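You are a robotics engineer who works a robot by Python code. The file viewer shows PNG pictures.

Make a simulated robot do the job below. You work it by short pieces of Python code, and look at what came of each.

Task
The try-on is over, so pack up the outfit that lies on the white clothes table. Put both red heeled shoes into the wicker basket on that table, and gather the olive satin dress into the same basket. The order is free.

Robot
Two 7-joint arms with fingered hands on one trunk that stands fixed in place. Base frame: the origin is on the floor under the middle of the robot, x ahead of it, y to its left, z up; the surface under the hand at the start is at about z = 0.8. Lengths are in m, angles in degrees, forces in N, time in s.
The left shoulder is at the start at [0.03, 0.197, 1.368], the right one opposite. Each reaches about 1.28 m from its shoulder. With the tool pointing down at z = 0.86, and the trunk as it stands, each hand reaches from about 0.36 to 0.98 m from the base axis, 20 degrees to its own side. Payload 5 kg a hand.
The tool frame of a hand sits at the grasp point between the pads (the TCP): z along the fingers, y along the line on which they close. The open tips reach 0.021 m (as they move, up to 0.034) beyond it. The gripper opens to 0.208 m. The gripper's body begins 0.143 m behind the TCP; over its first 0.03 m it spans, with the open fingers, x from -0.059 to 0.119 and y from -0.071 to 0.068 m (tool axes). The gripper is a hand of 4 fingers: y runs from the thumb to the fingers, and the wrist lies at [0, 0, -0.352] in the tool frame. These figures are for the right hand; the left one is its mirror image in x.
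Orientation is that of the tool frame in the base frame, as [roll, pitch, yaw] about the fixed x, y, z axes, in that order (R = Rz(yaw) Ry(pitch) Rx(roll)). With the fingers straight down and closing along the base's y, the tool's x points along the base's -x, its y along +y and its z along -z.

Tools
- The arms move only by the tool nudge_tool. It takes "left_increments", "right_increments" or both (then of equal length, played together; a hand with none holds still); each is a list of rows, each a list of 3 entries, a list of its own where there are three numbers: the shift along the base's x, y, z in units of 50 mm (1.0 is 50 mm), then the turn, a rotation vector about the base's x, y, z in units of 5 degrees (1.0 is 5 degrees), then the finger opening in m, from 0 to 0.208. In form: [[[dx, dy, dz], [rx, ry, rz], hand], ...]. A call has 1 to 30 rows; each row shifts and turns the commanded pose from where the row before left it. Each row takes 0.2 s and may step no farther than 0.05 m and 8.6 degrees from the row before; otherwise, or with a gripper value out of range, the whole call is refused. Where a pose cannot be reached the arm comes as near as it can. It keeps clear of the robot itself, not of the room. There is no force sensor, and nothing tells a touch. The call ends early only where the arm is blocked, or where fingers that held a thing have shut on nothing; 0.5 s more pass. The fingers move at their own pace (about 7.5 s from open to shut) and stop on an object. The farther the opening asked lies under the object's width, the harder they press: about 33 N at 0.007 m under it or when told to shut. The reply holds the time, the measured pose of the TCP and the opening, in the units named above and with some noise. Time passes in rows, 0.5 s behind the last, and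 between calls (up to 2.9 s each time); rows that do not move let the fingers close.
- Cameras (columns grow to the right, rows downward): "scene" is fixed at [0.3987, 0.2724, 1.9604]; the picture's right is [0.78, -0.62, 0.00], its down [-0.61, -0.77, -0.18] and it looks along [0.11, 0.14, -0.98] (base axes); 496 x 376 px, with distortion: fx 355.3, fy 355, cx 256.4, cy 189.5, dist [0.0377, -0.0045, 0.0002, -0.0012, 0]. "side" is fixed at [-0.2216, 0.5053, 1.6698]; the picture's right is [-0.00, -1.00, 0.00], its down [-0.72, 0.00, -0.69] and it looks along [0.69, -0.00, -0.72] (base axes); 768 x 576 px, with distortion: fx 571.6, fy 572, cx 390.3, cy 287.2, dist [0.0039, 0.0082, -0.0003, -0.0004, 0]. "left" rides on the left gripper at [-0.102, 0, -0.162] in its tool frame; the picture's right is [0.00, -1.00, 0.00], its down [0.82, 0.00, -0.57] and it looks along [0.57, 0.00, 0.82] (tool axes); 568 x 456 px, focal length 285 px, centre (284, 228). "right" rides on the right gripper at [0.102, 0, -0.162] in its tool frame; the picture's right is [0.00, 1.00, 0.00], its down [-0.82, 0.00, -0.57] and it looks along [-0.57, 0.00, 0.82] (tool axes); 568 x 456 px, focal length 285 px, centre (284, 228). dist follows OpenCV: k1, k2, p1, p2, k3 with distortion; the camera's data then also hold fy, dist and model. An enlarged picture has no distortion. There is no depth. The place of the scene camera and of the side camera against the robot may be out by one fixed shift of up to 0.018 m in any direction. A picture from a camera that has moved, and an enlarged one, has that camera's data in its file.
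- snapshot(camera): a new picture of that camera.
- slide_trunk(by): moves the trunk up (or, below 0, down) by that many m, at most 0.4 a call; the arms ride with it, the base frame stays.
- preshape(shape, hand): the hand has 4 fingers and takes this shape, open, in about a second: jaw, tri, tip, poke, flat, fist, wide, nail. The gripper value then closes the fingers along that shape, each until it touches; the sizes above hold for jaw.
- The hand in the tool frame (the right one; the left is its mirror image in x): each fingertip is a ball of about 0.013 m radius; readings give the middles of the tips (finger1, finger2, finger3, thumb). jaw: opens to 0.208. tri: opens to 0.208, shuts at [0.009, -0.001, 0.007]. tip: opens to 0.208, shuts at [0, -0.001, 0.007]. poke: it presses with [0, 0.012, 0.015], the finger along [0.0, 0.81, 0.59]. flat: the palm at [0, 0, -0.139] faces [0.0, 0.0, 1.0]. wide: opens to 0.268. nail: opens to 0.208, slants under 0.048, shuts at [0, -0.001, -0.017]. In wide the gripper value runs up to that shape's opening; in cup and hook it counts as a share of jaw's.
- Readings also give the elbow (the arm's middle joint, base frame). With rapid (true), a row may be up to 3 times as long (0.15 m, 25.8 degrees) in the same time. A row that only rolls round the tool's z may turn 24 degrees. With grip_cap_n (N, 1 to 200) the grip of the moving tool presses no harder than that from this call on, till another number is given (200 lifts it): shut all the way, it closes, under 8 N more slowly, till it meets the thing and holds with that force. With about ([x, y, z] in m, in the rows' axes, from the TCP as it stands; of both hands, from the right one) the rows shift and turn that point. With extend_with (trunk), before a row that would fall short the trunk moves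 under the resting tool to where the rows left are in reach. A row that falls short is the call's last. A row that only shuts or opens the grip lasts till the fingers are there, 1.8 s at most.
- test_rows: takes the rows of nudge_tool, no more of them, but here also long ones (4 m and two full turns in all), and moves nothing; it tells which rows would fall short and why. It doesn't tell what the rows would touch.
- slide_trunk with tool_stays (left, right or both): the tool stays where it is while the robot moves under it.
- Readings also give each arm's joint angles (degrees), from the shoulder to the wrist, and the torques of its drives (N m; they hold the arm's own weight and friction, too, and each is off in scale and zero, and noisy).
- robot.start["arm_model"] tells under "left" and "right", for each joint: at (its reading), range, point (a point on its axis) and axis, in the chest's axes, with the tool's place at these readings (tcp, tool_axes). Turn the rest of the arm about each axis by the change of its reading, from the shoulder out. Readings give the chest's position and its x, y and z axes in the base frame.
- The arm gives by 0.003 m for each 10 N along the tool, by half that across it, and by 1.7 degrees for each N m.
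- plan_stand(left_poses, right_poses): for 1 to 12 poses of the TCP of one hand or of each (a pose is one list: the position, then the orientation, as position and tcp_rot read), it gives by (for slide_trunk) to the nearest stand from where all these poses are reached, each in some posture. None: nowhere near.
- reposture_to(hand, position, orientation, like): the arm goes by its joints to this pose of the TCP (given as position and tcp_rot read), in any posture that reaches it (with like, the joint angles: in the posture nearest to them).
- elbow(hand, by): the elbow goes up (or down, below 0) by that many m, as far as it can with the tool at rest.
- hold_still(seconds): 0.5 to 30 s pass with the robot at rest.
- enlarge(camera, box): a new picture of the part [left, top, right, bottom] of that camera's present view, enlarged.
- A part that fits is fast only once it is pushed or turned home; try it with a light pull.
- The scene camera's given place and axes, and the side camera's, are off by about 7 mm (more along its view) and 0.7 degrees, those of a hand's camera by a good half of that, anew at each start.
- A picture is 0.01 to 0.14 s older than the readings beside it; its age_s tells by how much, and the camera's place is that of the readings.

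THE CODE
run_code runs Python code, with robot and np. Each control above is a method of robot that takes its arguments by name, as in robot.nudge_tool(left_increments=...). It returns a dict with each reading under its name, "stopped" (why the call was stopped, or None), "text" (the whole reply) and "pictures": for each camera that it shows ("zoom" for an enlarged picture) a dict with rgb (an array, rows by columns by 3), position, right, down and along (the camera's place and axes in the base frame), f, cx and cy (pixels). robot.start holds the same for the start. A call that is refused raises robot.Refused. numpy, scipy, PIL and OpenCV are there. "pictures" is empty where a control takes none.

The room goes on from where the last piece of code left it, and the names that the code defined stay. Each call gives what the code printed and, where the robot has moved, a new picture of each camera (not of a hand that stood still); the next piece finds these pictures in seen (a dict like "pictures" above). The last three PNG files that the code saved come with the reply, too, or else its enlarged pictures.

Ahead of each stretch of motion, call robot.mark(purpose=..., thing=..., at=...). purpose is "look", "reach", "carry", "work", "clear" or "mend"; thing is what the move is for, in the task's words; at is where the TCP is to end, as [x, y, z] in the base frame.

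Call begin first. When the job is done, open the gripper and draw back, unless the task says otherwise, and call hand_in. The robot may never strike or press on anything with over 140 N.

Request:
begin()

```text
The code runs in /workdir/runs/start0.
t: 0.0
left_position: [0.2084, 0.7345, 1.1812]
left_tcp_rot: [-179.9, -0.1, -180.0]
left_gripper_width: 0.2078
left_shape: jaw
left_fingertips: [[-0.0363, 0.1171, 0.0081], [0.0003, 0.1169, 0.0083], [0.0367, 0.1163, 0.0079], [-0.0003, -0.1202, 0.0058]]
left_joint angles: [44.0, 1.3, -24.8, 112.1, -8.8, 48.2, 26.0]
left_joint torques: [-5.36, -31.45, -1.82, -15.91, -0.14, -0.52, 0.37]
left_elbow: [0.0532, 0.4071, 1.8013]
right_position: [0.7501, 0.0699, 1.2149]
right_tcp_rot: [-180.0, -0.1, -180.0]
right_gripper_width: 0.208
right_shape: jaw
right_fingertips: [[0.0366, 0.1163, 0.0088], [-0.0003, 0.1158, 0.0095], [-0.0364, 0.1159, 0.0086], [-0.0005, -0.1194, 0.0052]]
right_joint angles: [-18.1, 47.9, 10.0, 73.5, -27.1, 70.2, -52.8]
right_joint torques: [-18.9, -62.28, 12.58, -27.26, 0.15, -0.07, -0.44]
right_elbow: [0.3917, -0.1775, 1.6842]
trunk travel left (down, up): [-0.221, 0.269]
chest position: [0.0039, 0.0032, 1.3664]
chest axes: [[1.0, 0.0002, -0.003], [-0.0002, 1.0, -0.0024], [0.003, 0.0024, 1.0]]
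at 0 s; pictures: scene, right, left, side
```

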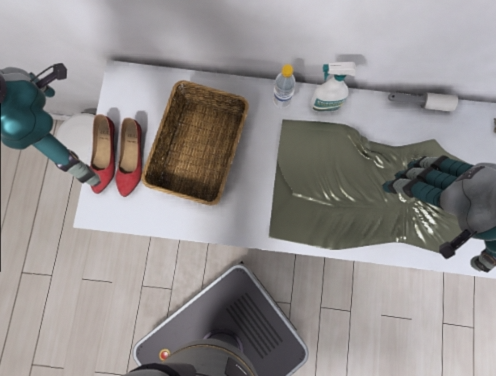

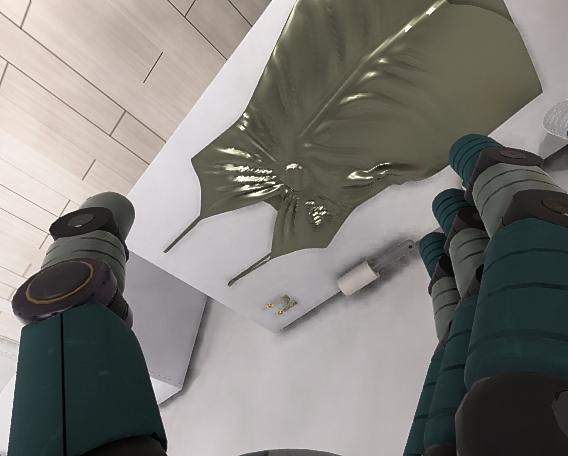

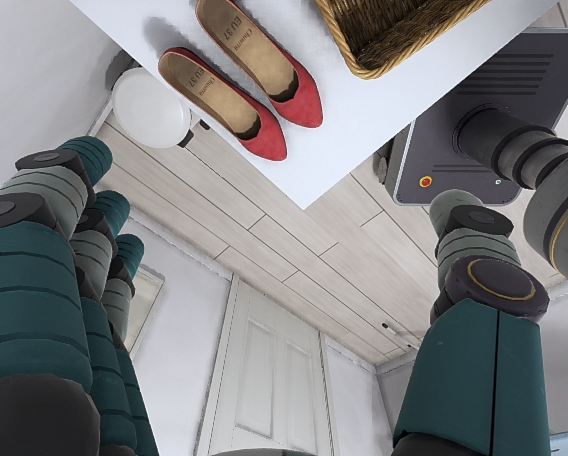

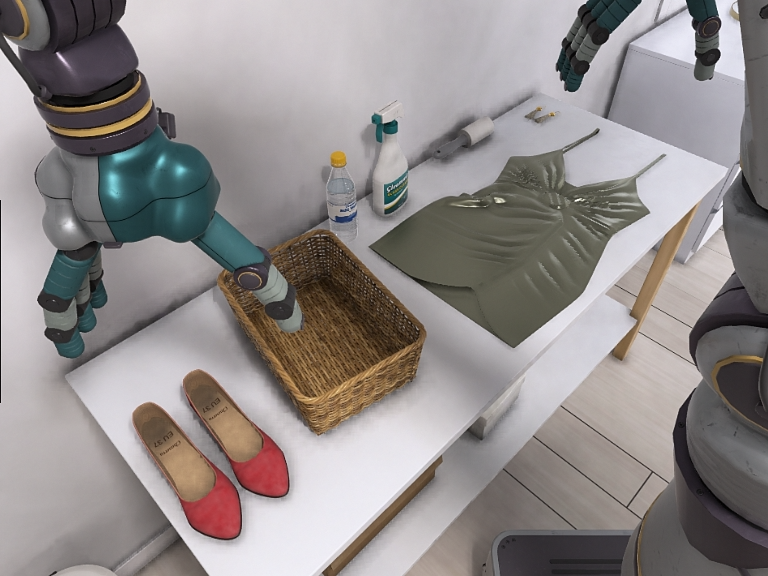

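```python
import numpy as np, cv2
from PIL import Image
s=robot.start
print(s.keys())
for k,v in s['pictures'].items():
    print(k,{a:(b if a!='rgb' else b.shape) for a,b in v.items()})
print(s['arm_model'])
a=robot.enlarge(camera='side',box=[100,340,340,560])
b=robot.enlarge(camera='side',box=[200,210,450,450])
c=robot.enlarge(camera='side',box=[350,100,700,370])
Z={'side_shoes':a['pictures']['zoom'],'side_basket':b['pictures']['zoom'],'side_dress':c['pictures']['zoom']}
for k,v in Z.items(): print(k,{a:(b if a!='rgb' else b.shape) for a,b in v.items()})
```

```text
dict_keys(['stopped', 'text', 't', 'left_position', 'left_tcp_rot', 'left_gripper_width', 'left_shape', 'left_fingertips', 'left_joint angles', 'left_joint torques', 'left_elbow', 'right_position', 'right_tcp_rot', 'right_gripper_width', 'right_shape', 'right_fingertips', 'right_joint angles', 'right_joint torques', 'right_elbow', 'trunk travel left (down, up)', 'chest position', 'chest axes', 'pictures', 'arm_model'])
scene {'position': array([0.3987, 0.2724, 1.9604]), 'right': array([ 0.7823, -0.6229,  0.    ]), 'down': array([-0.6129, -0.7697, -0.1787]), 'along': array([ 0.1113,  0.1398, -0.9839]), 'f': 355.3, 'cx': 256.4, 'cy': 189.5, 'fy': 355.0, 'dist': array([ 0.0377, -0.0045,  0.0002, -0.0012,  0.    ]), 'model': 'radial', 'age_s': 0.101, 'rgb': (376, 496, 3)}
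right {'position': array([0.6475, 0.0704, 1.3769]), 'right': array([ 0.0038,  1.    , -0.0016]), 'down': array([ 0.8207, -0.0022,  0.5713]), 'along': array([ 0.5713, -0.0035, -0.8207]), 'f': 284.8, 'cx': 284.0, 'cy': 228.0, 'age_s': 0.051, 'rgb': (456, 568, 3)}
left {'position': array([0.3113, 0.7341, 1.3446]), 'right': array([ 0.0033, -1.    ,  0.001 ]), 'down': array([-0.8199, -0.002 ,  0.5724]), 'along': array([-0.5724, -0.0028, -0.8199]), 'f': 284.8, 'cx': 284.0, 'cy': 228.0, 'age_s': 0.024, 'rgb': (456, 568, 3)}
side {'position': array([-0.2216,  0.5053,  1.6698]), 'right': array([-0.0032, -1.    ,  0.    ]), 'down': array([-0.7194,  0.0023, -0.6946]), 'along': array([ 0.6946, -0.0022, -0.7194]), 'f': 571.6, 'cx': 390.3, 'cy': 287.2, 'fy': 572.0, 'dist': array([ 0.0039,  0.0082, -0.0003, -0.0004,  0.    ]), 'model': 'radial', 'age_s': 0.067, 'rgb': (576, 768, 3)}
{'left': {'at': [44.03, 1.28, -24.79, 112.07, -8.78, 48.21, 26.03], 'range': [[-129.0, 129.0], [-84.0, 118.0], [-147.0, 147.0], [2.0, 147.0], [-164.0, 164.0], [-115.0, 115.0], [-172.0, 172.0]], 'point': [[0.0264, 0.1329, -0.1651], [0.026, 0.1935, 0.0023], [0.0279, 0.2445, 0.1364], [0.0479, 0.4009, 0.435], [0.101, 0.5242, 0.3733], [0.2002, 0.7261, 0.1745], [0.2006, 0.7264, 0.1045]], 'axis': [[-0.0028, 0.3406, 0.9402], [-0.6944, 0.6759, -0.2469], [-0.0133, -0.3551, -0.9347], [-0.9321, 0.3428, -0.117], [-0.3305, -0.6725, 0.6622], [-0.8985, 0.4389, -0.0027], [-0.0049, -0.0039, 1.0]], 'slides': [False, False, False, False, False, False, False], 'tcp': [0.202, 0.7275, -0.1777], 'tool_axes': [[-1.0, 0.0, -0.0049], [0.0, 1.0, 0.0039], [0.0049, 0.0039, -1.0]]}, 'right': {'at': [-18.1, 47.94, 9.99, 73.51, -27.13, 70.21, -52.78], 'range': [[-129.0, 129.0], [-84.0, 118.0], [-147.0, 147.0], [2.0, 147.0], [-164.0, 164.0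], [-115.0, 115.0], [-172.0, 172.0]], 'point': [[0.0264, -0.1388, -0.1657], [0.026, -0.2002, 0.0013], [0.1269, -0.2023, 0.1033], [0.3874, -0.1815, 0.3172], [0.5155, -0.1087, 0.3063], [0.741, 0.0626, 0.2065], [0.7413, 0.0629, 0.1365]], 'axis': [[0.0028, 0.3452, -0.9385], [-0.3116, 0.8921, 0.3272], [0.7037, -0.0148, 0.7104], [-0.4177, 0.8002, 0.4304], [0.7509, 0.5707, -0.3324], [-0.605, 0.7962, 0.0003], [0.005, 0.0041, -1.0]], 'slides': [False, False, False, False, False, False, False], 'tcp': [0.7427, 0.0641, -0.1456], 'tool_axes': [[-1.0, -0.0001, -0.005], [-0.0001, 1.0, 0.0041], [0.005, 0.0041, -1.0]]}}
side_shoes {'position': array([-0.2216,  0.5053,  1.6698]), 'right': array([-0.0032, -1.    ,  0.    ]), 'down': array([-0.7194,  0.0023, -0.6946]), 'along': array([ 0.6946, -0.0022, -0.7194]), 'f': 1499.0, 'cx': 829.5, 'cy': -138.3, 'age_s': 0.067, 'rgb': (576, 768, 3)}
side_basket {'position': array([-0.2216,  0.5053,  1.6698]), 'right': array([-0.0032, -1.    ,  0.    ]), 'down': array([-0.7194,  0.0023, -0.6946]), 'along': array([ 0.6946, -0.0022, -0.7194]), 'f': 1373.0, 'cx': 540.5, 'cy': 185.2, 'age_s': 0.067, 'rgb': (576, 768, 3)}
side_dress {'position': array([-0.2216,  0.5053,  1.6698]), 'right': array([-0.0032, -1.    ,  0.    ]), 'down': array([-0.7194,  0.0023, -0.6946]), 'along': array([ 0.6946, -0.0022, -0.7194]), 'f': 1221.4, 'cx': 96.5, 'cy': 399.2, 'age_s': 0.067, 'rgb': (576, 768, 3)}
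at 0 s; pictures: 002_zoom.png, 003_zoom.png, 004_zoom.png
```

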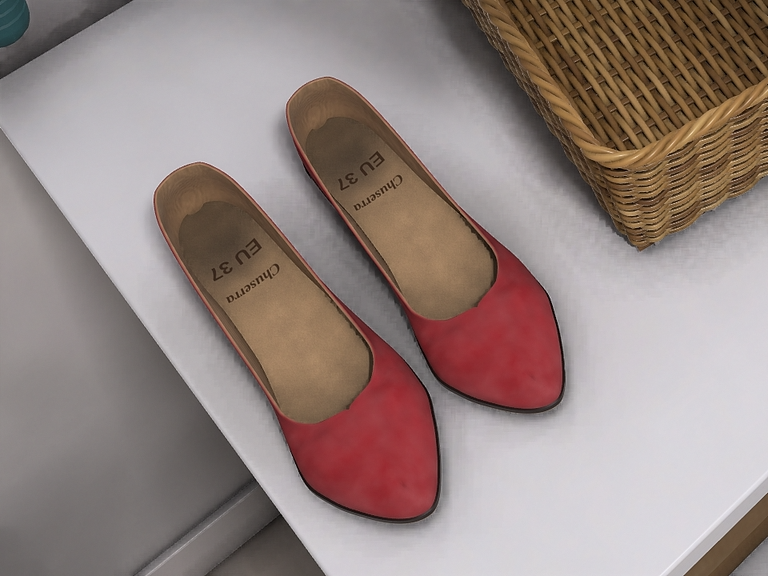

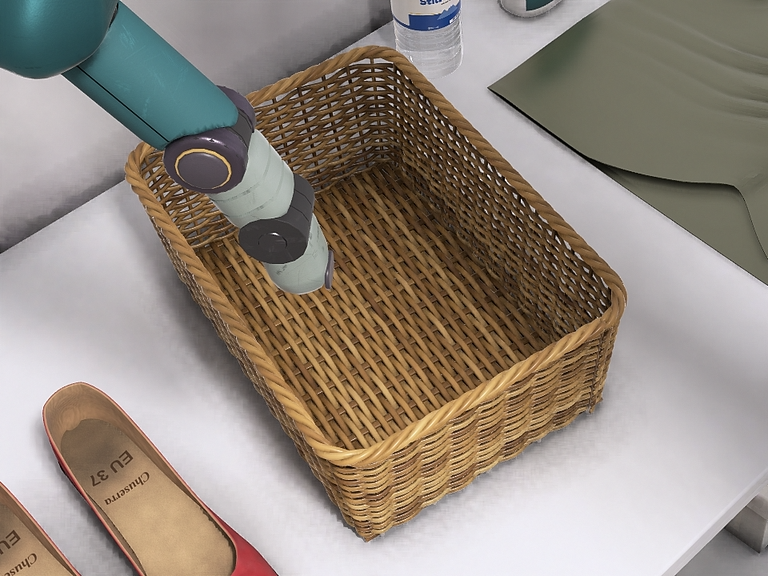

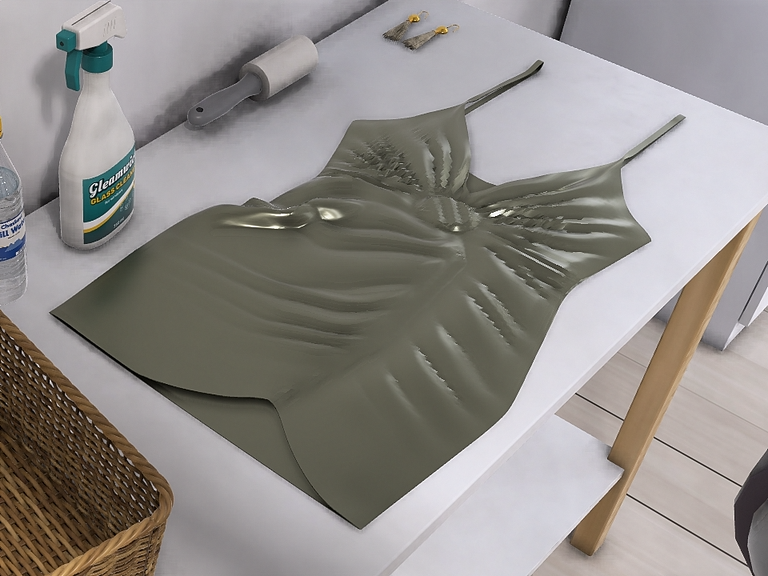

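```python
a=robot.enlarge(camera='scene',box=[60,60,280,230])
b=robot.enlarge(camera='scene',box=[250,50,496,280])
c=robot.enlarge(camera='left',box=[130,0,410,220])
Z.update({'scene_l':a['pictures']['zoom'],'scene_r':b['pictures']['zoom'],'left0':c['pictures']['zoom']})
for k,v in Z.items(): print(k,{a:(b if a!='rgb' else b.shape) for a,b in v.items()})
```

```text
side_shoes {'position': array([-0.2216,  0.5053,  1.6698]), 'right': array([-0.0032, -1.    ,  0.    ]), 'down': array([-0.7194,  0.0023, -0.6946]), 'along': array([ 0.6946, -0.0022, -0.7194]), 'f': 1499.0, 'cx': 829.5, 'cy': -138.3, 'age_s': 0.067, 'rgb': (576, 768, 3)}
side_basket {'position': array([-0.2216,  0.5053,  1.6698]), 'right': array([-0.0032, -1.    ,  0.    ]), 'down': array([-0.7194,  0.0023, -0.6946]), 'along': array([ 0.6946, -0.0022, -0.7194]), 'f': 1373.0, 'cx': 540.5, 'cy': 185.2, 'age_s': 0.067, 'rgb': (576, 768, 3)}
side_dress {'position': array([-0.2216,  0.5053,  1.6698]), 'right': array([-0.0032, -1.    ,  0.    ]), 'down': array([-0.7194,  0.0023, -0.6946]), 'along': array([ 0.6946, -0.0022, -0.7194]), 'f': 1221.4, 'cx': 96.5, 'cy': 399.2, 'age_s': 0.067, 'rgb': (576, 768, 3)}
scene_l {'position': array([0.3987, 0.2724, 1.9604]), 'right': array([ 0.7823, -0.6229,  0.    ]), 'down': array([-0.6129, -0.7697, -0.1787]), 'along': array([ 0.1113,  0.1398, -0.9839]), 'f': 786.0, 'cx': 436.3, 'cy': 285.4, 'age_s': 0.101, 'rgb': (375, 496, 3)}
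scene_r {'position': array([0.3987, 0.2724, 1.9604]), 'right': array([ 0.7823, -0.6229,  0.    ]), 'down': array([-0.6129, -0.7697, -0.1787]), 'along': array([ 0.1113,  0.1398, -0.9839]), 'f': 581.4, 'cx': 85.3, 'cy': 227.2, 'age_s': 0.101, 'rgb': (375, 496, 3)}
left0 {'position': array([0.3113, 0.7341, 1.3446]), 'right': array([ 0.0033, -1.    ,  0.001 ]), 'down': array([-0.8199, -0.002 ,  0.5724]), 'along': array([-0.5724, -0.0028, -0.8199]), 'f': 577.7, 'cx': 312.4, 'cy': 462.5, 'age_s': 0.024, 'rgb': (456, 568, 3)}
at 0 s; pictures: 005_zoom.png, 006_zoom.png, 007_zoom.png
```

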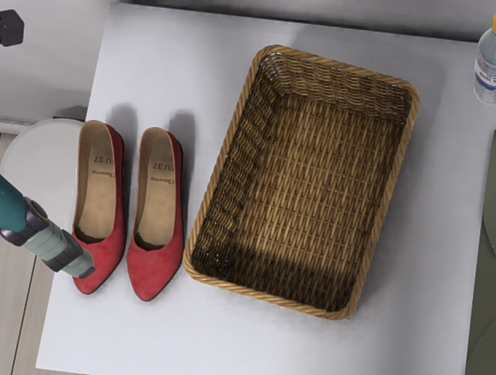

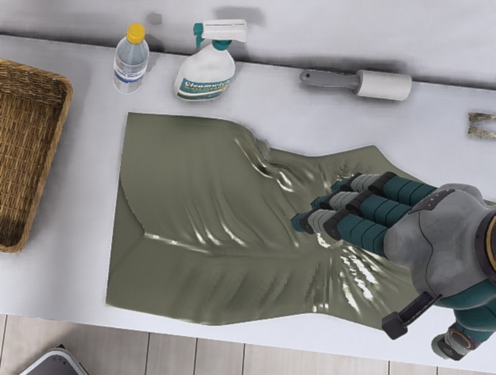

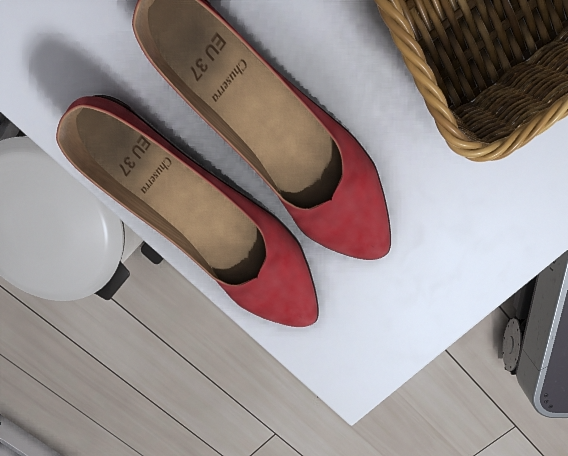

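```python
P0=robot.start['pictures']
def ray(cam,u,v):
    if 'dist' in cam:
        K=np.array([[cam['f'],0,cam['cx']],[0,cam['fy'],cam['cy']],[0,0,1]])
        x,y=cv2.undistortPoints(np.array([[[u,v]]],float),K,np.array(cam['dist']))[0,0]
    else:
        x,y=(u-cam['cx'])/cam['f'],(v-cam['cy'])/cam['f']
    d=np.array(cam['right'])*x+np.array(cam['down'])*y+np.array(cam['along'])
    return np.array(cam['position']),d/np.linalg.norm(d)
def onz(cam,u,v,z):
    p,d=ray(cam,u,v); return p+d*(z-p[2])/d[2]
def tri(*obs):
    A=np.zeros((3,3));b=np.zeros(3);rs=[]
    for c,u,v in obs:
        p,d=ray(c,u,v);M=np.eye(3)-np.outer(d,d);A+=M;b+=M@p;rs.append((p,M))
    X=np.linalg.solve(A,b)
    return X,[round(float(np.linalg.norm(M@(X-p))),4) for p,M in rs]
def proj(cam,X):
    d=np.array(X)-np.array(cam['position'])
    x,y,z=d@cam['right'],d@cam['down'],d@cam['along']
    if 'dist' in cam:
        K=np.array([[cam['f'],0,cam['cx']],[0,cam['fy'],cam['cy']],[0,0,1]])
        return cv2.projectPoints(np.array([[x,y,z]]),np.zeros(3),np.zeros(3),K,np.array(cam['dist']))[0][0,0]
    return np.array([cam['f']*x/z+cam['cx'],cam['f']*y/z+cam['cy']])
np.set_printoptions(precision=4,suppress=True)
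sc,sd,L,R=P0['scene'],P0['side'],P0['left'],P0['right']
print('table near-left',tri((sc,74,227),(L,303,209)))
print('table far-left',tri((sc,109,60),(sd,66,376)))
print('table near right',tri((sd,728,168),(R,128,250)))
print('table far right',tri((sd,540,91),(R,276,333)))
print('dress hem far',tri((Z['scene_r'],128,112),(Z['side_dress'],50,313),(R,542,91)))
print('dress hem near',tri((Z['scene_r'],106,303),(Z['side_dress'],361,528)))
print('dress armpit far',tri((Z['scene_r'],374,145),(Z['side_dress'],353,121),(R,327,247)))
print('dress armpit near',tri((Z['side_dress'],651,240),(R,191,159)))
print('strap near',tri((Z['side_dress'],684,117),(R,165,251)))
print('strap far',tri((Z['side_dress'],541,63),(R,230,285)))
print('shoeA toe',tri((Z['side_shoes'],422,518),(Z['left0'],313,324),(Z['scene_l'],86,294)))
print('shoeB toe',tri((Z['side_shoes'],549,409),(Z['left0'],385,257),(Z['scene_l'],146,301)))
print('shoeA heel',tri((Z['side_shoes'],180,168),(Z['left0'],65,113),(Z['scene_l'],94,121)))
print('shoeB heel',tri((Z['side_shoes'],311,83),(Z['scene_l'],155,128)))
print('shoeA throat',tri((Z['side_shoes'],348,408),(Z['left0'],257,277),(Z['scene_l'],88,244)))
print('shoeB throat',tri((Z['side_shoes'],477,306),(Z['left0'],331,201),(Z['scene_l'],149,251)))
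print('basket NL',tri((Z['side_basket'],340,458),(Z['left0'],478,152),(Z['scene_l'],190,270)))
print('basket NR',tri((Z['side_basket'],620,303),(Z['scene_l'],347,315)))
print('basket FR',tri((Z['side_basket'],381,52),(Z['scene_l'],414,90)))
print('basket FL',tri((Z['side_basket'],134,163),(Z['scene_l'],267,50)))
```

```text
table near-left (array([0.0069, 0.6929, 0.8387]), [0.0007, 0.0007])
table far-left (array([0.4132, 1.1246, 0.7788]), [0.0098, 0.0098])
table near right (array([ 1.1825, -0.4403,  0.7118]), [0.0359, 0.0359])
table far right (array([1.4381, 0.0397, 0.8224]), [0.0025, 0.0025])
dress hem far (array([0.7493, 0.56  , 0.7951]), [0.0155, 0.0083, 0.0098])
dress hem near (array([0.4615, 0.279 , 0.8012]), [0.0143, 0.0143])
dress armpit far (array([1.1082, 0.1846, 0.8002]), [0.0143, 0.0089, 0.0057])
dress armpit near (array([ 0.8728, -0.1295,  0.7952]), [0.0, 0.0])
strap near (array([ 1.1262, -0.2502,  0.7934]), [0.0029, 0.0029])
strap far (array([ 1.2319, -0.0879,  0.8115]), [0.0047, 0.0047])
shoeA toe (array([0.1052, 0.7382, 0.81  ]), [0.0083, 0.0069, 0.0142])
shoeB toe (array([0.1685, 0.6741, 0.8103]), [0.0084, 0.0074, 0.0143])
shoeA heel (array([0.2817, 0.9057, 0.8884]), [0.0084, 0.0046, 0.0128])
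shoeB heel (array([0.3453, 0.845 , 0.8869]), [0.0112, 0.0112])
shoeA throat (array([0.1571, 0.787 , 0.8345]), [0.0084, 0.0061, 0.0139])
shoeB throat (array([0.2202, 0.7229, 0.8351]), [0.0085, 0.0062, 0.0141])
basket NL (array([0.2643, 0.6331, 0.9266]), [0.0065, 0.0059, 0.0101])
basket NR (array([0.3953, 0.4554, 0.915 ]), [0.0089, 0.0089])
basket FR (array([0.6623, 0.6464, 0.9222]), [0.011, 0.011])
basket FL (array([0.539, 0.829, 0.914]), [0.0095, 0.0095])
at 0 s; pictures: none, as the robot has not moved
```

```python
from scipy.spatial.transform import Rotation as Rot
def Rm(rpy): return Rot.from_euler('xyz',rpy,degrees=True).as_matrix()
def tips(r,h): return np.array(r[h+'_position'])+np.array(r[h+'_fingertips'])@Rm(r[h+'_tcp_rot']).T
def draw(cam,pts,name=None,scale=1,rad=None,col=(255,255,0)):
    im=cv2.resize(cam['rgb'].copy(),None,fx=scale,fy=scale,interpolation=cv2.INTER_CUBIC)
    for p in pts:
        u=(proj(cam,p)+0.5)*scale-0.5
        if np.all(np.abs(u)<1e4):
            rr=2 if rad is None else int(rad*cam['f']*scale/((np.array(p)-cam['position'])@cam['along']))
            cv2.circle(im,(int(round(u[0])),int(round(u[1]))),rr,col,1)
    if name: Image.fromarray(im).save(name)
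    return im
T=np.vstack([tips(s,'left'),tips(s,'right')])
draw(sd,T,'o1.png',2,0.013);draw(sc,T,'o2.png',3,0.013)
for t in T: print(t,proj(sd,t),proj(sc,t))
```

```text
[0.2447 0.8516 1.1728] [ 97.5987 296.0341] [49.2249 98.9894]
[0.2081 0.8514 1.1727] [ 86.5063 319.4895] [ 35.6541 108.2318]
[0.1717 0.8508 1.1732] [ 74.7184 344.3567] [ 21.8917 117.5545]
[0.2087 0.6143 1.1756] [293.8326 316.9005] [ 94.0862 186.6217]
[0.7135 0.1862 1.2062] [574.1565  82.5798] [396.2929 193.3332]
[0.7504 0.1857 1.2054] [569.6164  73.1135] [409.0856 183.069 ]
[0.7865 0.1858 1.2062] [565.2655  63.4555] [421.6404 172.7567]
[ 0.7506 -0.0495  1.2097] [704.1745  70.0907] [490.4394 271.3082]
at 0 s; pictures: o1.png, o2.png
```

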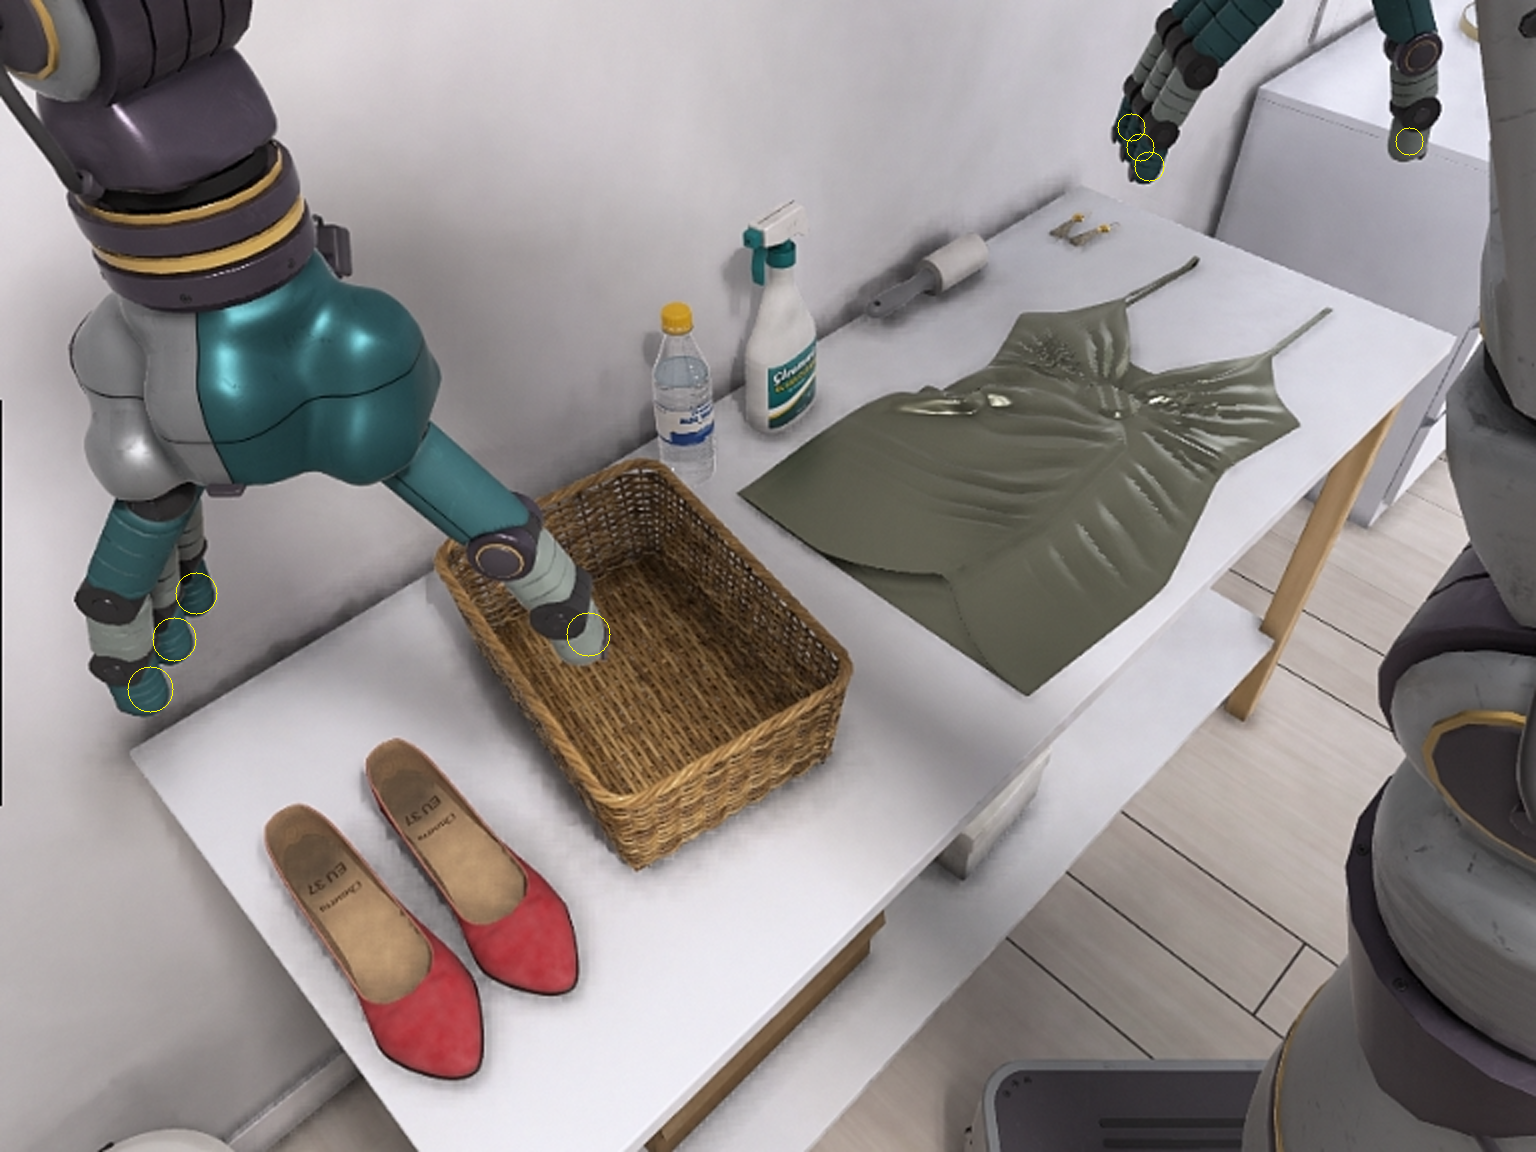

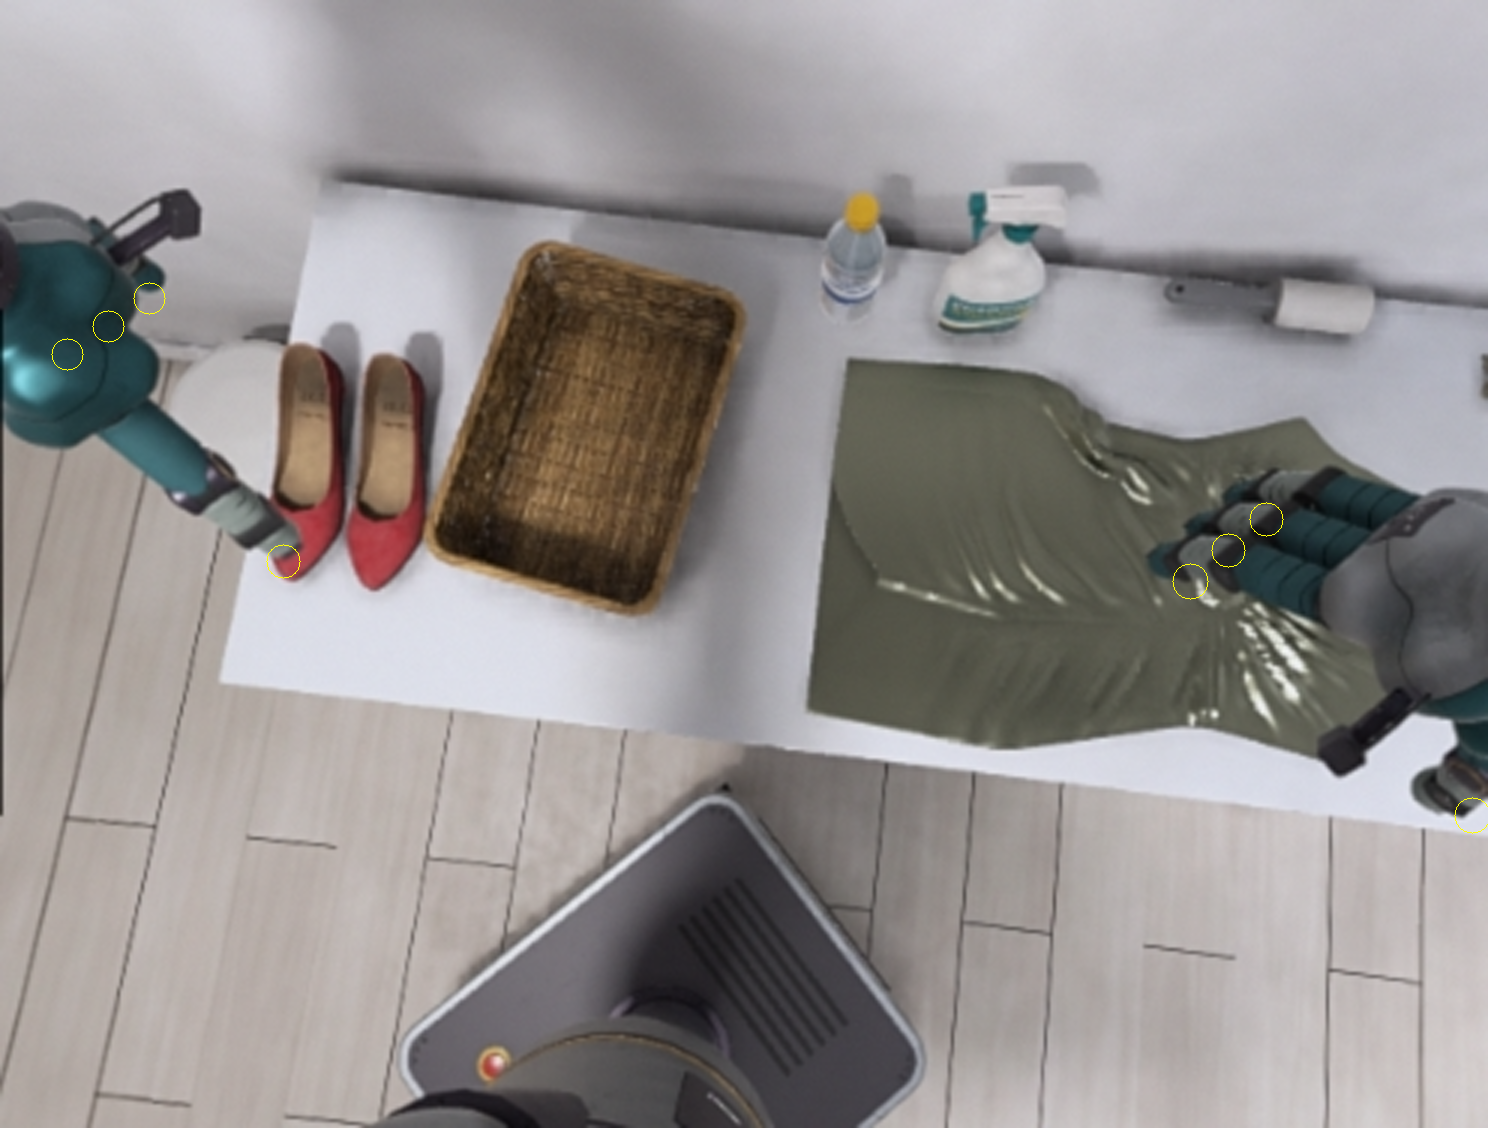

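```python
from scipy.optimize import least_squares
def camname(c):
    for k in ['scene','side']:
        if np.allclose(c['position'],P0[k]['position'],atol=1e-3): return k
    return c.get('name')
L['name']='left';R['name']='right';Z['left0']['name']='left'
CORR={k:np.zeros(6) for k in ['scene','side','left','right']}
def corr(c,C=None):
    C=CORR if C is None else C
    x=C[camname(c)]
    A=np.array([c['right'],c['down'],c['along']]).T
    A2=A@Rot.from_rotvec(x[3:]).as_matrix()
    d=dict(c);d['position']=np.array(c['position'])+A@x[:3];d['right'],d['down'],d['along']=A2.T
    return d
def s2(u,v,k): return (u+0.5)/k-0.5,(v+0.5)/k-0.5
known=[]
for t,uv in zip(T,[(193,596),(170,641),(143,692),(581,641),(1145,168),(1136,149),(1127,130),(1406,145)]): known.append((sd,*s2(*uv,2),t,1.5))
for i,uv in zip([0,3,4,5,6,7],[(148,274),(283,540),(1165,559),(1202,530),(1240,498),(1435,790)]): known.append((sc,*s2(*uv,3),T[i],1.5))
pts={
'tNL':([(sc,*s2(220,683,3)),(Z['left0'],354,425)],True),
'tFL':([(sc,*s2(323,180,3)),(sd,*s2(131,752,2))],True),
'tFR':([(sd,*s2(1078,183,2)),(R,276,333)],True),
'hemF':([(Z['scene_r'],128,112),(Z['side_dress'],50,313),(R,542,91)],True),
'hemN':([(Z['scene_r'],106,303),(Z['side_dress'],361,528)],True),
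'armF':([(Z['scene_r'],374,145),(Z['side_dress'],353,121),(R,327,247)],False),
'armN':([(Z['side_dress'],651,240),(R,191,159)],False),
'strN':([(Z['side_dress'],684,117),(R,165,251)],False),
'strF':([(Z['side_dress'],541,63),(R,230,285)],False),
'Atoe':([(Z['side_shoes'],422,518),(Z['left0'],313,324),(Z['scene_l'],86,294)],False),
'Btoe':([(Z['side_shoes'],549,409),(Z['left0'],385,257),(Z['scene_l'],146,301)],False),
'Aheel':([(Z['side_shoes'],180,168),(Z['left0'],65,113),(Z['scene_l'],94,121)],False),
'Bheel':([(Z['side_shoes'],311,83),(Z['scene_l'],155,128)],False),
'Athr':([(Z['side_shoes'],348,408),(Z['left0'],257,277),(Z['scene_l'],88,244)],False),
'Bthr':([(Z['side_shoes'],477,306),(Z['left0'],331,201),(Z['scene_l'],149,251)],False),
'A7':([(Z['side_shoes'],217,273),(Z['left0'],128,170)],False),
'B7':([(Z['side_shoes'],344,184),(Z['left0'],196,76)],False),
'AC':([(Z['side_shoes'],274,268),(Z['left0'],167,162)],False),
'BC':([(Z['side_shoes'],397,180),(Z['left0'],242,65)],False),
'bNL':([(Z['side_basket'],340,458),(Z['left0'],478,152),(Z['scene_l'],190,270)],False),
'bNR':([(Z['side_basket'],620,303),(Z['scene_l'],347,315)],False),
'bFR':([(Z['side_basket'],381,52),(Z['scene_l'],414,90)],False),
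'bFL':([(Z['side_basket'],134,163),(Z['scene_l'],267,50)],False),
'cap':([(sd,*s2(677,310,2)),(Z['scene_r'],136,31)],False),
}
def BA():
    names=list(pts); cams=list(CORR)
    X0=np.concatenate([np.zeros(24),[0.8]]+[tri(*pts[n][0])[0] for n in names])
    def res(X):
        C={k:X[6*i:6*i+6] for i,k in enumerate(cams)};r=[]
        for k in cams:
            fx=k in('scene','side')
            r+=list(C[k][:3]/(0.012 if fx else 0.003))+list(C[k][3:]/np.radians(0.6 if fx else 0.3))
        for c,u,v,t,sg in known: r+=list((proj(corr(c,C),t)-[u,v])/sg)
        for i,n in enumerate(names):
            p=X[25+3*i:28+3*i]
            for c,u,v in pts[n][0]:
                r+=list((proj(corr(c,C),p)-[u,v])/max(1.0,c['f']/500))
            if pts[n][1]: r.append((p[2]-X[24])/0.002)
        return np.array(r)
    o=least_squares(res,X0,loss='soft_l1',x_scale=0.01)
    for i,k in enumerate(cams): CORR[k]=o.x[6*i:6*i+6];print(k,CORR[k][:3],np.degrees(CORR[k][3:]))
    print('table z',o.x[24],'rms',np.sqrt(np.mean(o.fun**2)))
    return {n:o.x[25+3*i:28+3*i] for i,n in enumerate(names)}
W=BA()
for n in W: print(n,W[n],tri(*[(corr(c),u,v) for c,u,v in pts[n][0]])[1])
```

```text
scene [ 0.0078  0.0029 -0.0189] [-0.9574  0.1314 -0.2491]
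side [ 0.0109 -0.0035 -0.0041] [-0.0797 -0.443  -0.047 ]
left [ 0.0015 -0.0002  0.0018] [-0.03    0.0898  0.0678]
right [-0.0004  0.0007  0.0001] [-0.0423 -0.1274  0.5634]
table z 0.7974435703542884 rms 0.5317828412081735
tNL [-0.021   0.6841  0.7973] [0.0019, 0.0019]
tFL [0.3974 1.1046 0.797 ] [0.0002, 0.0002]
tFR [1.4805 0.0336 0.7975] [0.0008, 0.0008]
hemF [0.7491 0.5509 0.7976] [0.0005, 0.0009, 0.0012]
hemN [0.4606 0.2635 0.7977] [0.0019, 0.0019]
armF [1.1098 0.1753 0.8016] [0.002, 0.0012, 0.0012]
armN [ 0.8703 -0.1278  0.7995] [0.0007, 0.0007]
strN [ 1.1203 -0.247   0.7986] [0.0001, 0.0001]
strF [ 1.2391 -0.0907  0.8071] [0.0017, 0.0017]
Atoe [0.0991 0.7299 0.8053] [0.0011, 0.0007, 0.0011]
Btoe [0.163  0.6649 0.8055] [0.002, 0.0015, 0.0017]
Aheel [0.2795 0.899  0.8849] [0.0015, 0.003, 0.003]
Bheel [0.3372 0.831  0.8931] [0.0019, 0.0019]
Athr [0.1521 0.7794 0.8304] [0.0003, 0.0003, 0.0003]
Bthr [0.2151 0.7151 0.8313] [0.0003, 0.0013, 0.0011]
A7 [0.2372 0.8779 0.832 ] [0.0007, 0.0007]
B7 [0.2998 0.8161 0.8329] [0.001, 0.001]
AC [0.2426 0.8465 0.8283] [0.0002, 0.0002]
BC [0.3065 0.7827 0.8272] [0.0001, 0.0001]
bNL [0.2612 0.6241 0.922 ] [0.0031, 0.0008, 0.0025]
bNR [0.3915 0.4424 0.9173] [0.0015, 0.0015]
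bFR [0.6603 0.6362 0.9215] [0.0013, 0.0013]
bFL [0.5331 0.8177 0.9168] [0.0002, 0.0002]
cap [0.7911 0.607  1.016 ] [0.0006, 0.0006]
at 0 s; pictures: none, as the robot has not moved
```

```python
U=np.array([1,-1,0])/2**.5;V=np.array([1,1,0])/2**.5;EZ=np.array([0,0,1.])
def tb(u,v,z): return u*U+v*V+z*EZ
def uv(p): return np.array([np.dot(p,U),np.dot(p,V),p[2]])
def projN(cam,X):
    d=X-np.array(cam['position']);x,y,z=d@cam['right'],d@cam['down'],d@cam['along']
    z=np.where(z>0.01,z,np.nan);x=x/z;y=y/z
    if 'dist' in cam:
        k1,k2,p1,p2,k3=cam['dist'];r2=x*x+y*y;f=1+k1*r2+k2*r2*r2
        x,y=x*f+2*p1*x*y+p2*(r2+2*x*x),y*f+p1*(r2+2*y*y)+2*p2*x*y
    return np.nan_to_num(cam['f']*x+cam['cx'],nan=-10),np.nan_to_num(cam.get('fy',cam['f'])*y+cam['cy'],nan=-10)
def ortho(cam,z,u0,u1,v0,v1,res,name=None,grid=0.05,marks=()):
    uu,vv=np.meshgrid(np.arange(u0,u1,res),np.arange(v1,v0,-res))
    X=uu[...,None]*U+vv[...,None]*V+z*EZ
    a,b=projN(corr(cam),X)
    im=cv2.remap(cam['rgb'],a.astype(np.float32),b.astype(np.float32),cv2.INTER_CUBIC)
    ov=im.copy()
    for g in np.arange(np.ceil(u0/grid)*grid,u1,grid):
        x=int(round((g-u0)/res));cv2.line(ov,(x,0),(x,im.shape[0]),(0,120,255),1);cv2.putText(im,'%.2f'%g,(x+1,12),0,0.4,(255,0,255),1);cv2.putText(ov,'%.2f'%g,(x+1,12),0,0.4,(255,0,255),1)
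    for g in np.arange(np.ceil(v0/grid)*grid,v1,grid):
        y=int(round((v1-g)/res));cv2.line(ov,(0,y),(im.shape[1],y),(0,120,255),1);cv2.putText(im,'%.2f'%g,(1,y-2),0,0.4,(255,0,255),1);cv2.putText(ov,'%.2f'%g,(1,y-2),0,0.4,(255,0,255),1)
    im=cv2.addWeighted(im,0.7,ov,0.3,0)
    for m in marks:
        q=uv(m);cv2.circle(im,(int((q[0]-u0)/res),int((v1-q[1])/res)),int(0.013/res),(255,255,0),1)
    if name: Image.fromarray(im).save(name)
    return im
for n in W: print(n,uv(W[n]))
ortho(sd,0.798,-0.6,1.1,0.35,1.2,0.0012,'o1.png',0.1)
ortho(Z['left0'],0.83,-0.55,-0.2,0.52,0.9,0.0005,'o2.png')
ortho(Z['scene_l'],0.92,-0.52,0.1,0.5,1.05,0.0007,'o3.png');
```

```text
tNL [-0.4986  0.4689  0.7973]
tFL [-0.5001  1.0621  0.797 ]
tFR [1.0231 1.0706 0.7975]
hemF [0.1402 0.9193 0.7976]
hemN [0.1393 0.512  0.7977]
armF [0.6607 0.9087 0.8016]
armN [0.7058 0.525  0.7995]
strN [0.9668 0.6176 0.7986]
strF [0.9403 0.812  0.8071]
Atoe [-0.446   0.5862  0.8053]
Btoe [-0.3549  0.5854  0.8055]
Aheel [-0.4381  0.8333  0.8849]
Bheel [-0.3492  0.8261  0.8931]
Athr [-0.4436  0.6586  0.8304]
Bthr [-0.3536  0.6578  0.8313]
A7 [-0.453   0.7885  0.832 ]
B7 [-0.3651  0.7891  0.8329]
AC [-0.427   0.7702  0.8283]
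BC [-0.3368  0.7702  0.8272]
bNL [-0.2566  0.6261  0.922 ]
bNR [-0.0359  0.5896  0.9173]
bFR [0.0171 0.9167 0.9215]
bFL [-0.2013  0.9552  0.9168]
cap [0.1302 0.9886 1.016 ]
at 0 s; pictures: o1.png, o2.png, o3.png
```

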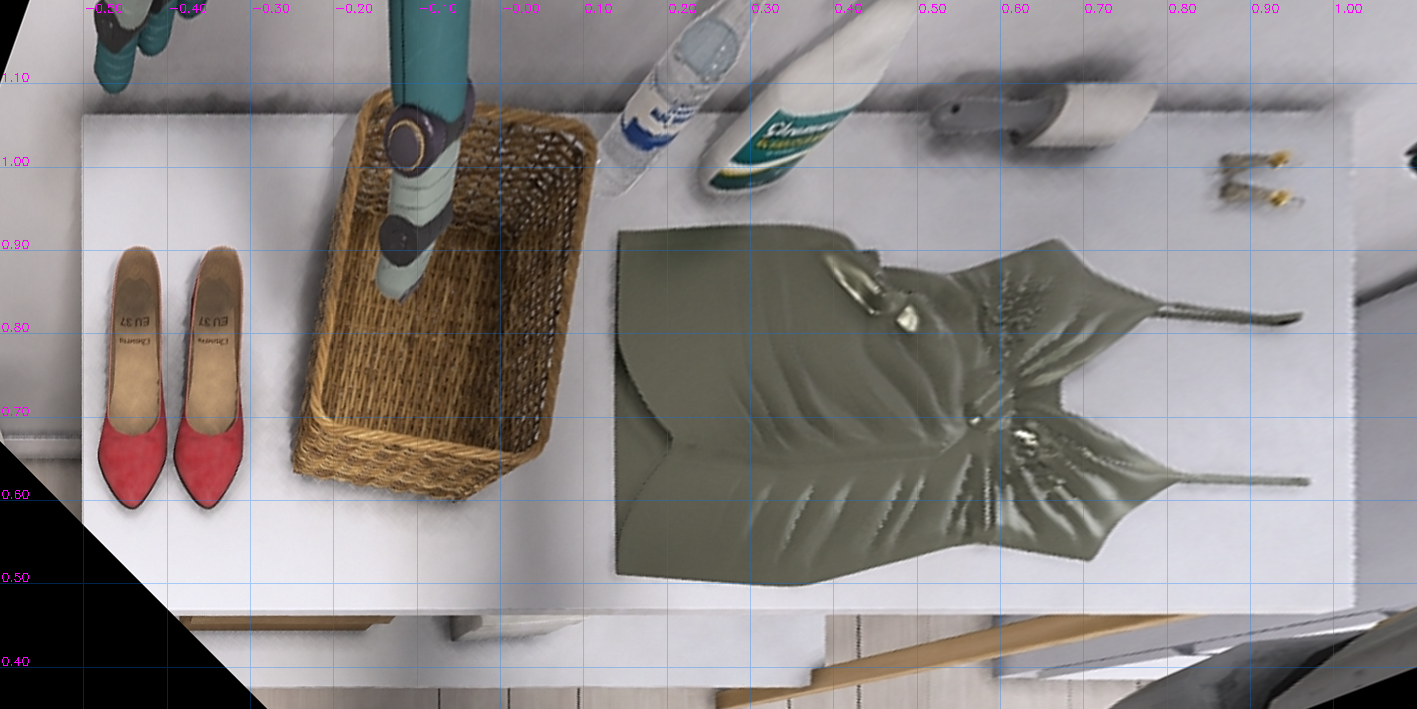

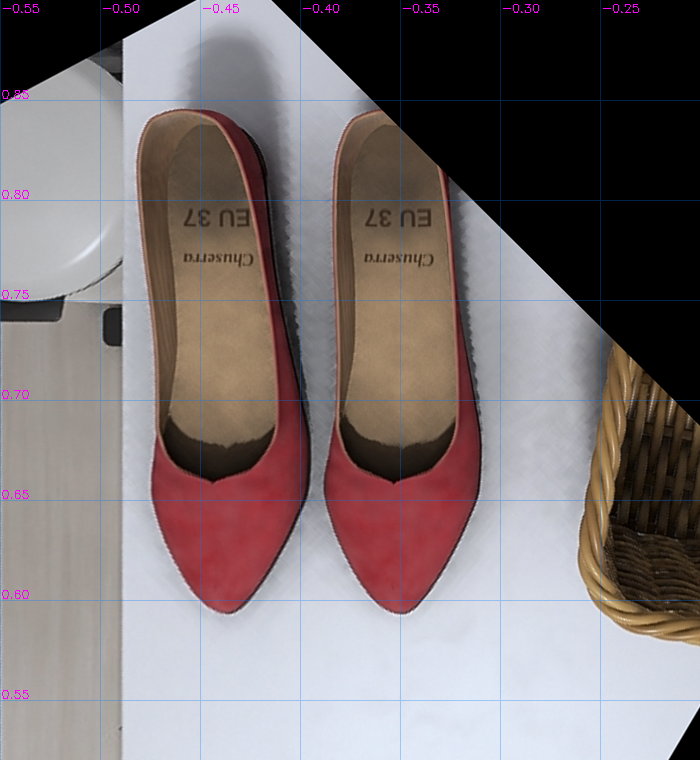

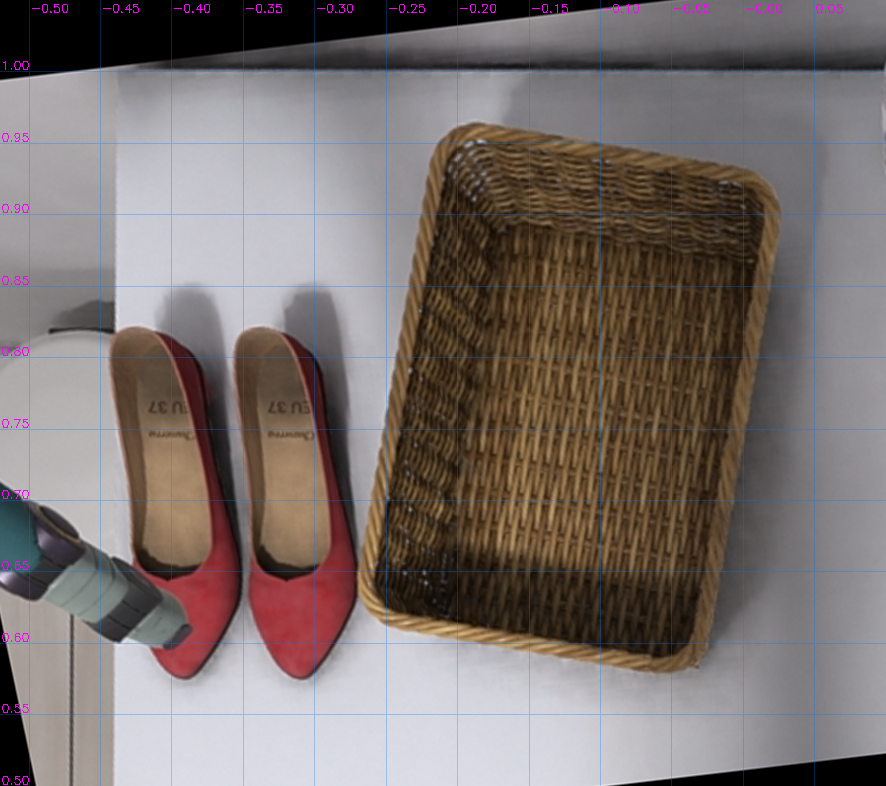

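```python
def onplane(cam,u,v,n,d0):
    p,d=ray(corr(cam),u,v);return p+d*(d0-p@n)/(d@n)
for nm,q,x in [('base',(400,455),0.2084),('j2',(499,556),0.192),('j3',(555,620),0.194),('f_j2',(105,603),0.157),('f_j3',(118,667),0.158),('f_base',(160,500),0.157)]:
    print(nm,onplane(sd,*s2(*q,2),np.array([1,0,0]),x)-np.array(s['left_position']))
a=robot.enlarge(camera='side',box=[115,390,265,550]);Z['sA']=a['pictures']['zoom']
a=robot.enlarge(camera='left',box=[150,35,300,170]);Z['lA']=a['pictures']['zoom'];Z['lA']['name']='left'
a=robot.enlarge(camera='scene',box=[75,108,165,200]);Z['cA']=a['pictures']['zoom']
```

```text
base [ 0.     -0.0505  0.132 ]
j2 [-0.0164 -0.092   0.0783]
j3 [-0.0144 -0.1129  0.0267]
f_j2 [-0.0514  0.0944  0.0812]
f_j3 [-0.0504  0.1098  0.0307]
f_base [-0.0514  0.0405  0.1492]
at 0 s; pictures: 008_zoom.png, 009_zoom.png, 010_zoom.png
```

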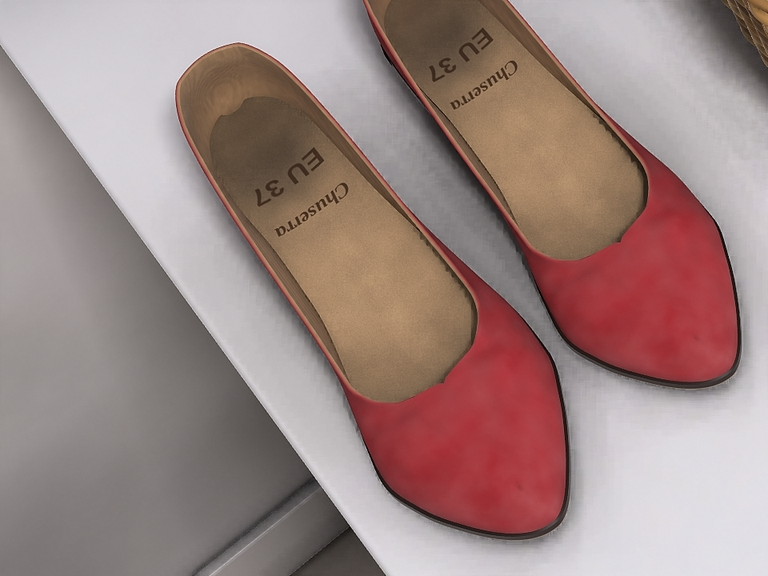

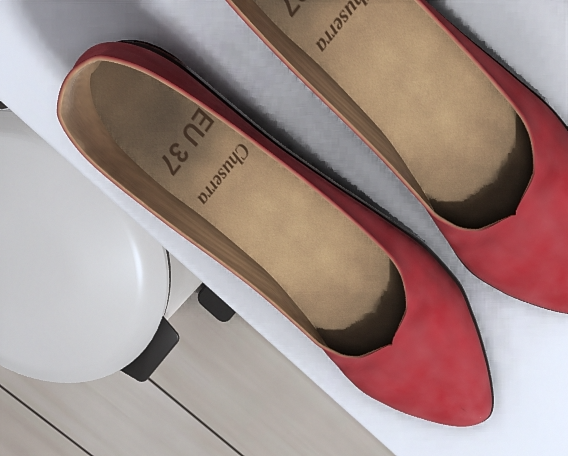

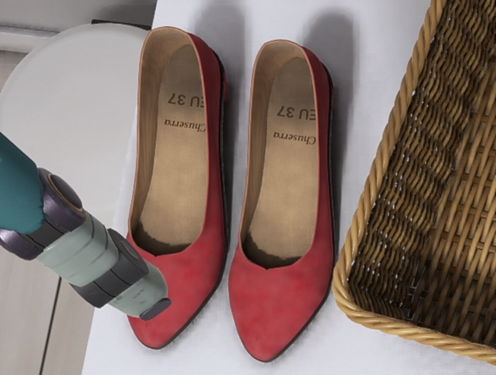

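```python
def curve(c1,p1,c2,p2):
    p2=np.array(p2,float);t=np.linspace(0,len(p2)-1,300)
    q=np.c_[np.interp(t,range(len(p2)),p2[:,0]),np.interp(t,range(len(p2)),p2[:,1])]
    c1=corr(c1);c2=corr(c2)
    for a in p1:
        o,d=ray(c1,*a);best=[]
        for b in q:
            o2,d2=ray(c2,*b);n=np.cross(d,d2);best.append(abs((o2-o)@n)/np.linalg.norm(n))
        b=q[np.argmin(best)];X,e=tri((c1,*a),(c2,*b));print(a,b.round(),uv(X),e)
print('left wall')
curve(Z['lA'],[(59,117),(85,158),(130,196),(180,235),(230,271),(280,309),(325,347)],Z['cA'],[(148,32),(141,55),(138,100),(137,150),(133,195),(129,225),(138,247)])
print('right wall')
curve(Z['lA'],[(103,58),(150,75),(200,105),(250,140),(300,178),(350,217),(395,262)],Z['cA'],[(180,28),(194,45),(202,75),(206,110),(208,160),(207,205),(200,235),(185,250)])
for nm,q in [('L',[(59,117),(85,158),(130,196),(180,235),(230,271),(280,309),(325,347)]),('R',[(103,58),(150,75),(200,105),(250,140),(300,178),(350,217),(395,262)])]:
    curve(Z['lA'],q,Z['sA'],[(183,72),(177,100),(195,155),(235,222),(275,282),(315,340),(350,388),(370,400)] if nm=='L' else [(240,44),(270,57),(310,95),(350,143),(400,200),(450,262),(475,300),(476,335)])
```

```text
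left wall
(59, 117) [148.  32.] [-0.4566  0.8264  0.8875] [0.0015, 0.0015]
(85, 158) [142.  51.] [-0.4667  0.8141  0.8725] [0.0001, 0.0001]
(130, 196) [139.  80.] [-0.4683  0.7925  0.8651] [0.0, 0.0]
(180, 235) [138. 114.] [-0.4709  0.7676  0.8515] [0.0001, 0.0001]
(230, 271) [137. 149.] [-0.4704  0.7409  0.8426] [0.0001, 0.0001]
(280, 309) [134. 185.] [-0.4676  0.7118  0.842 ] [0.0001, 0.0001]
(325, 347) [129. 221.] [-0.468   0.6827  0.8366] [0.0, 0.0]
right wall
(103, 58) [180.  28.] [-0.4135  0.8182  0.9278] [0.0002, 0.0002]
(150, 75) [197.  58.] [-0.4172  0.8102  0.8831] [0.0, 0.0]
(200, 105) [203.  88.] [-0.4155  0.7912  0.867 ] [0.0, 0.0]
(250, 140) [206. 120.] [-0.4142  0.7685  0.8538] [0.0001, 0.0001]
(300, 178) [208. 155.] [-0.4131  0.7429  0.8418] [0.0001, 0.0001]
(350, 217) [207. 191.] [-0.4103  0.7149  0.8372] [0.0, 0.0]
(395, 262) [202. 228.] [-0.4112  0.685   0.8326] [0.0, 0.0]
(59, 117) [177. 100.] [-0.4601  0.8301  0.8731] [0.0005, 0.0005]
(85, 158) [182. 116.] [-0.4626  0.8123  0.8836] [0.0, 0.0]
(130, 196) [206. 173.] [-0.468   0.7924  0.8661] [0.0, 0.0]
(180, 235) [239. 227.] [-0.4701  0.7675  0.8536] [0.0001, 0.0001]
(230, 271) [277. 285.] [-0.4713  0.7409  0.8397] [0.0, 0.0]
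(280, 309) [318. 344.] [-0.472   0.7112  0.8289] [0.0001, 0.0001]
(325, 347) [357. 392.] [-0.4712  0.6817  0.827 ] [0.0, 0.0]
(103, 58) [243.  45.] [-0.4259  0.8272  0.8824] [0.0, 0.0]
(150, 75) [279.  65.] [-0.4191  0.8113  0.876 ] [0.0, 0.0]
(200, 105) [315. 101.] [-0.4159  0.7913  0.8652] [0.0001, 0.0001]
(250, 140) [352. 145.] [-0.4143  0.7686  0.8527] [0.0, 0.0]
(300, 178) [391. 190.] [-0.4126  0.7429  0.8441] [0.0001, 0.0001]
(350, 217) [434. 242.] [-0.4115  0.7147  0.8322] [0.0001, 0.0001]
(395, 262) [475. 313.] [-0.4151  0.6832  0.8155] [0.0, 0.0]
at 0 s; pictures: none, as the robot has not moved
```

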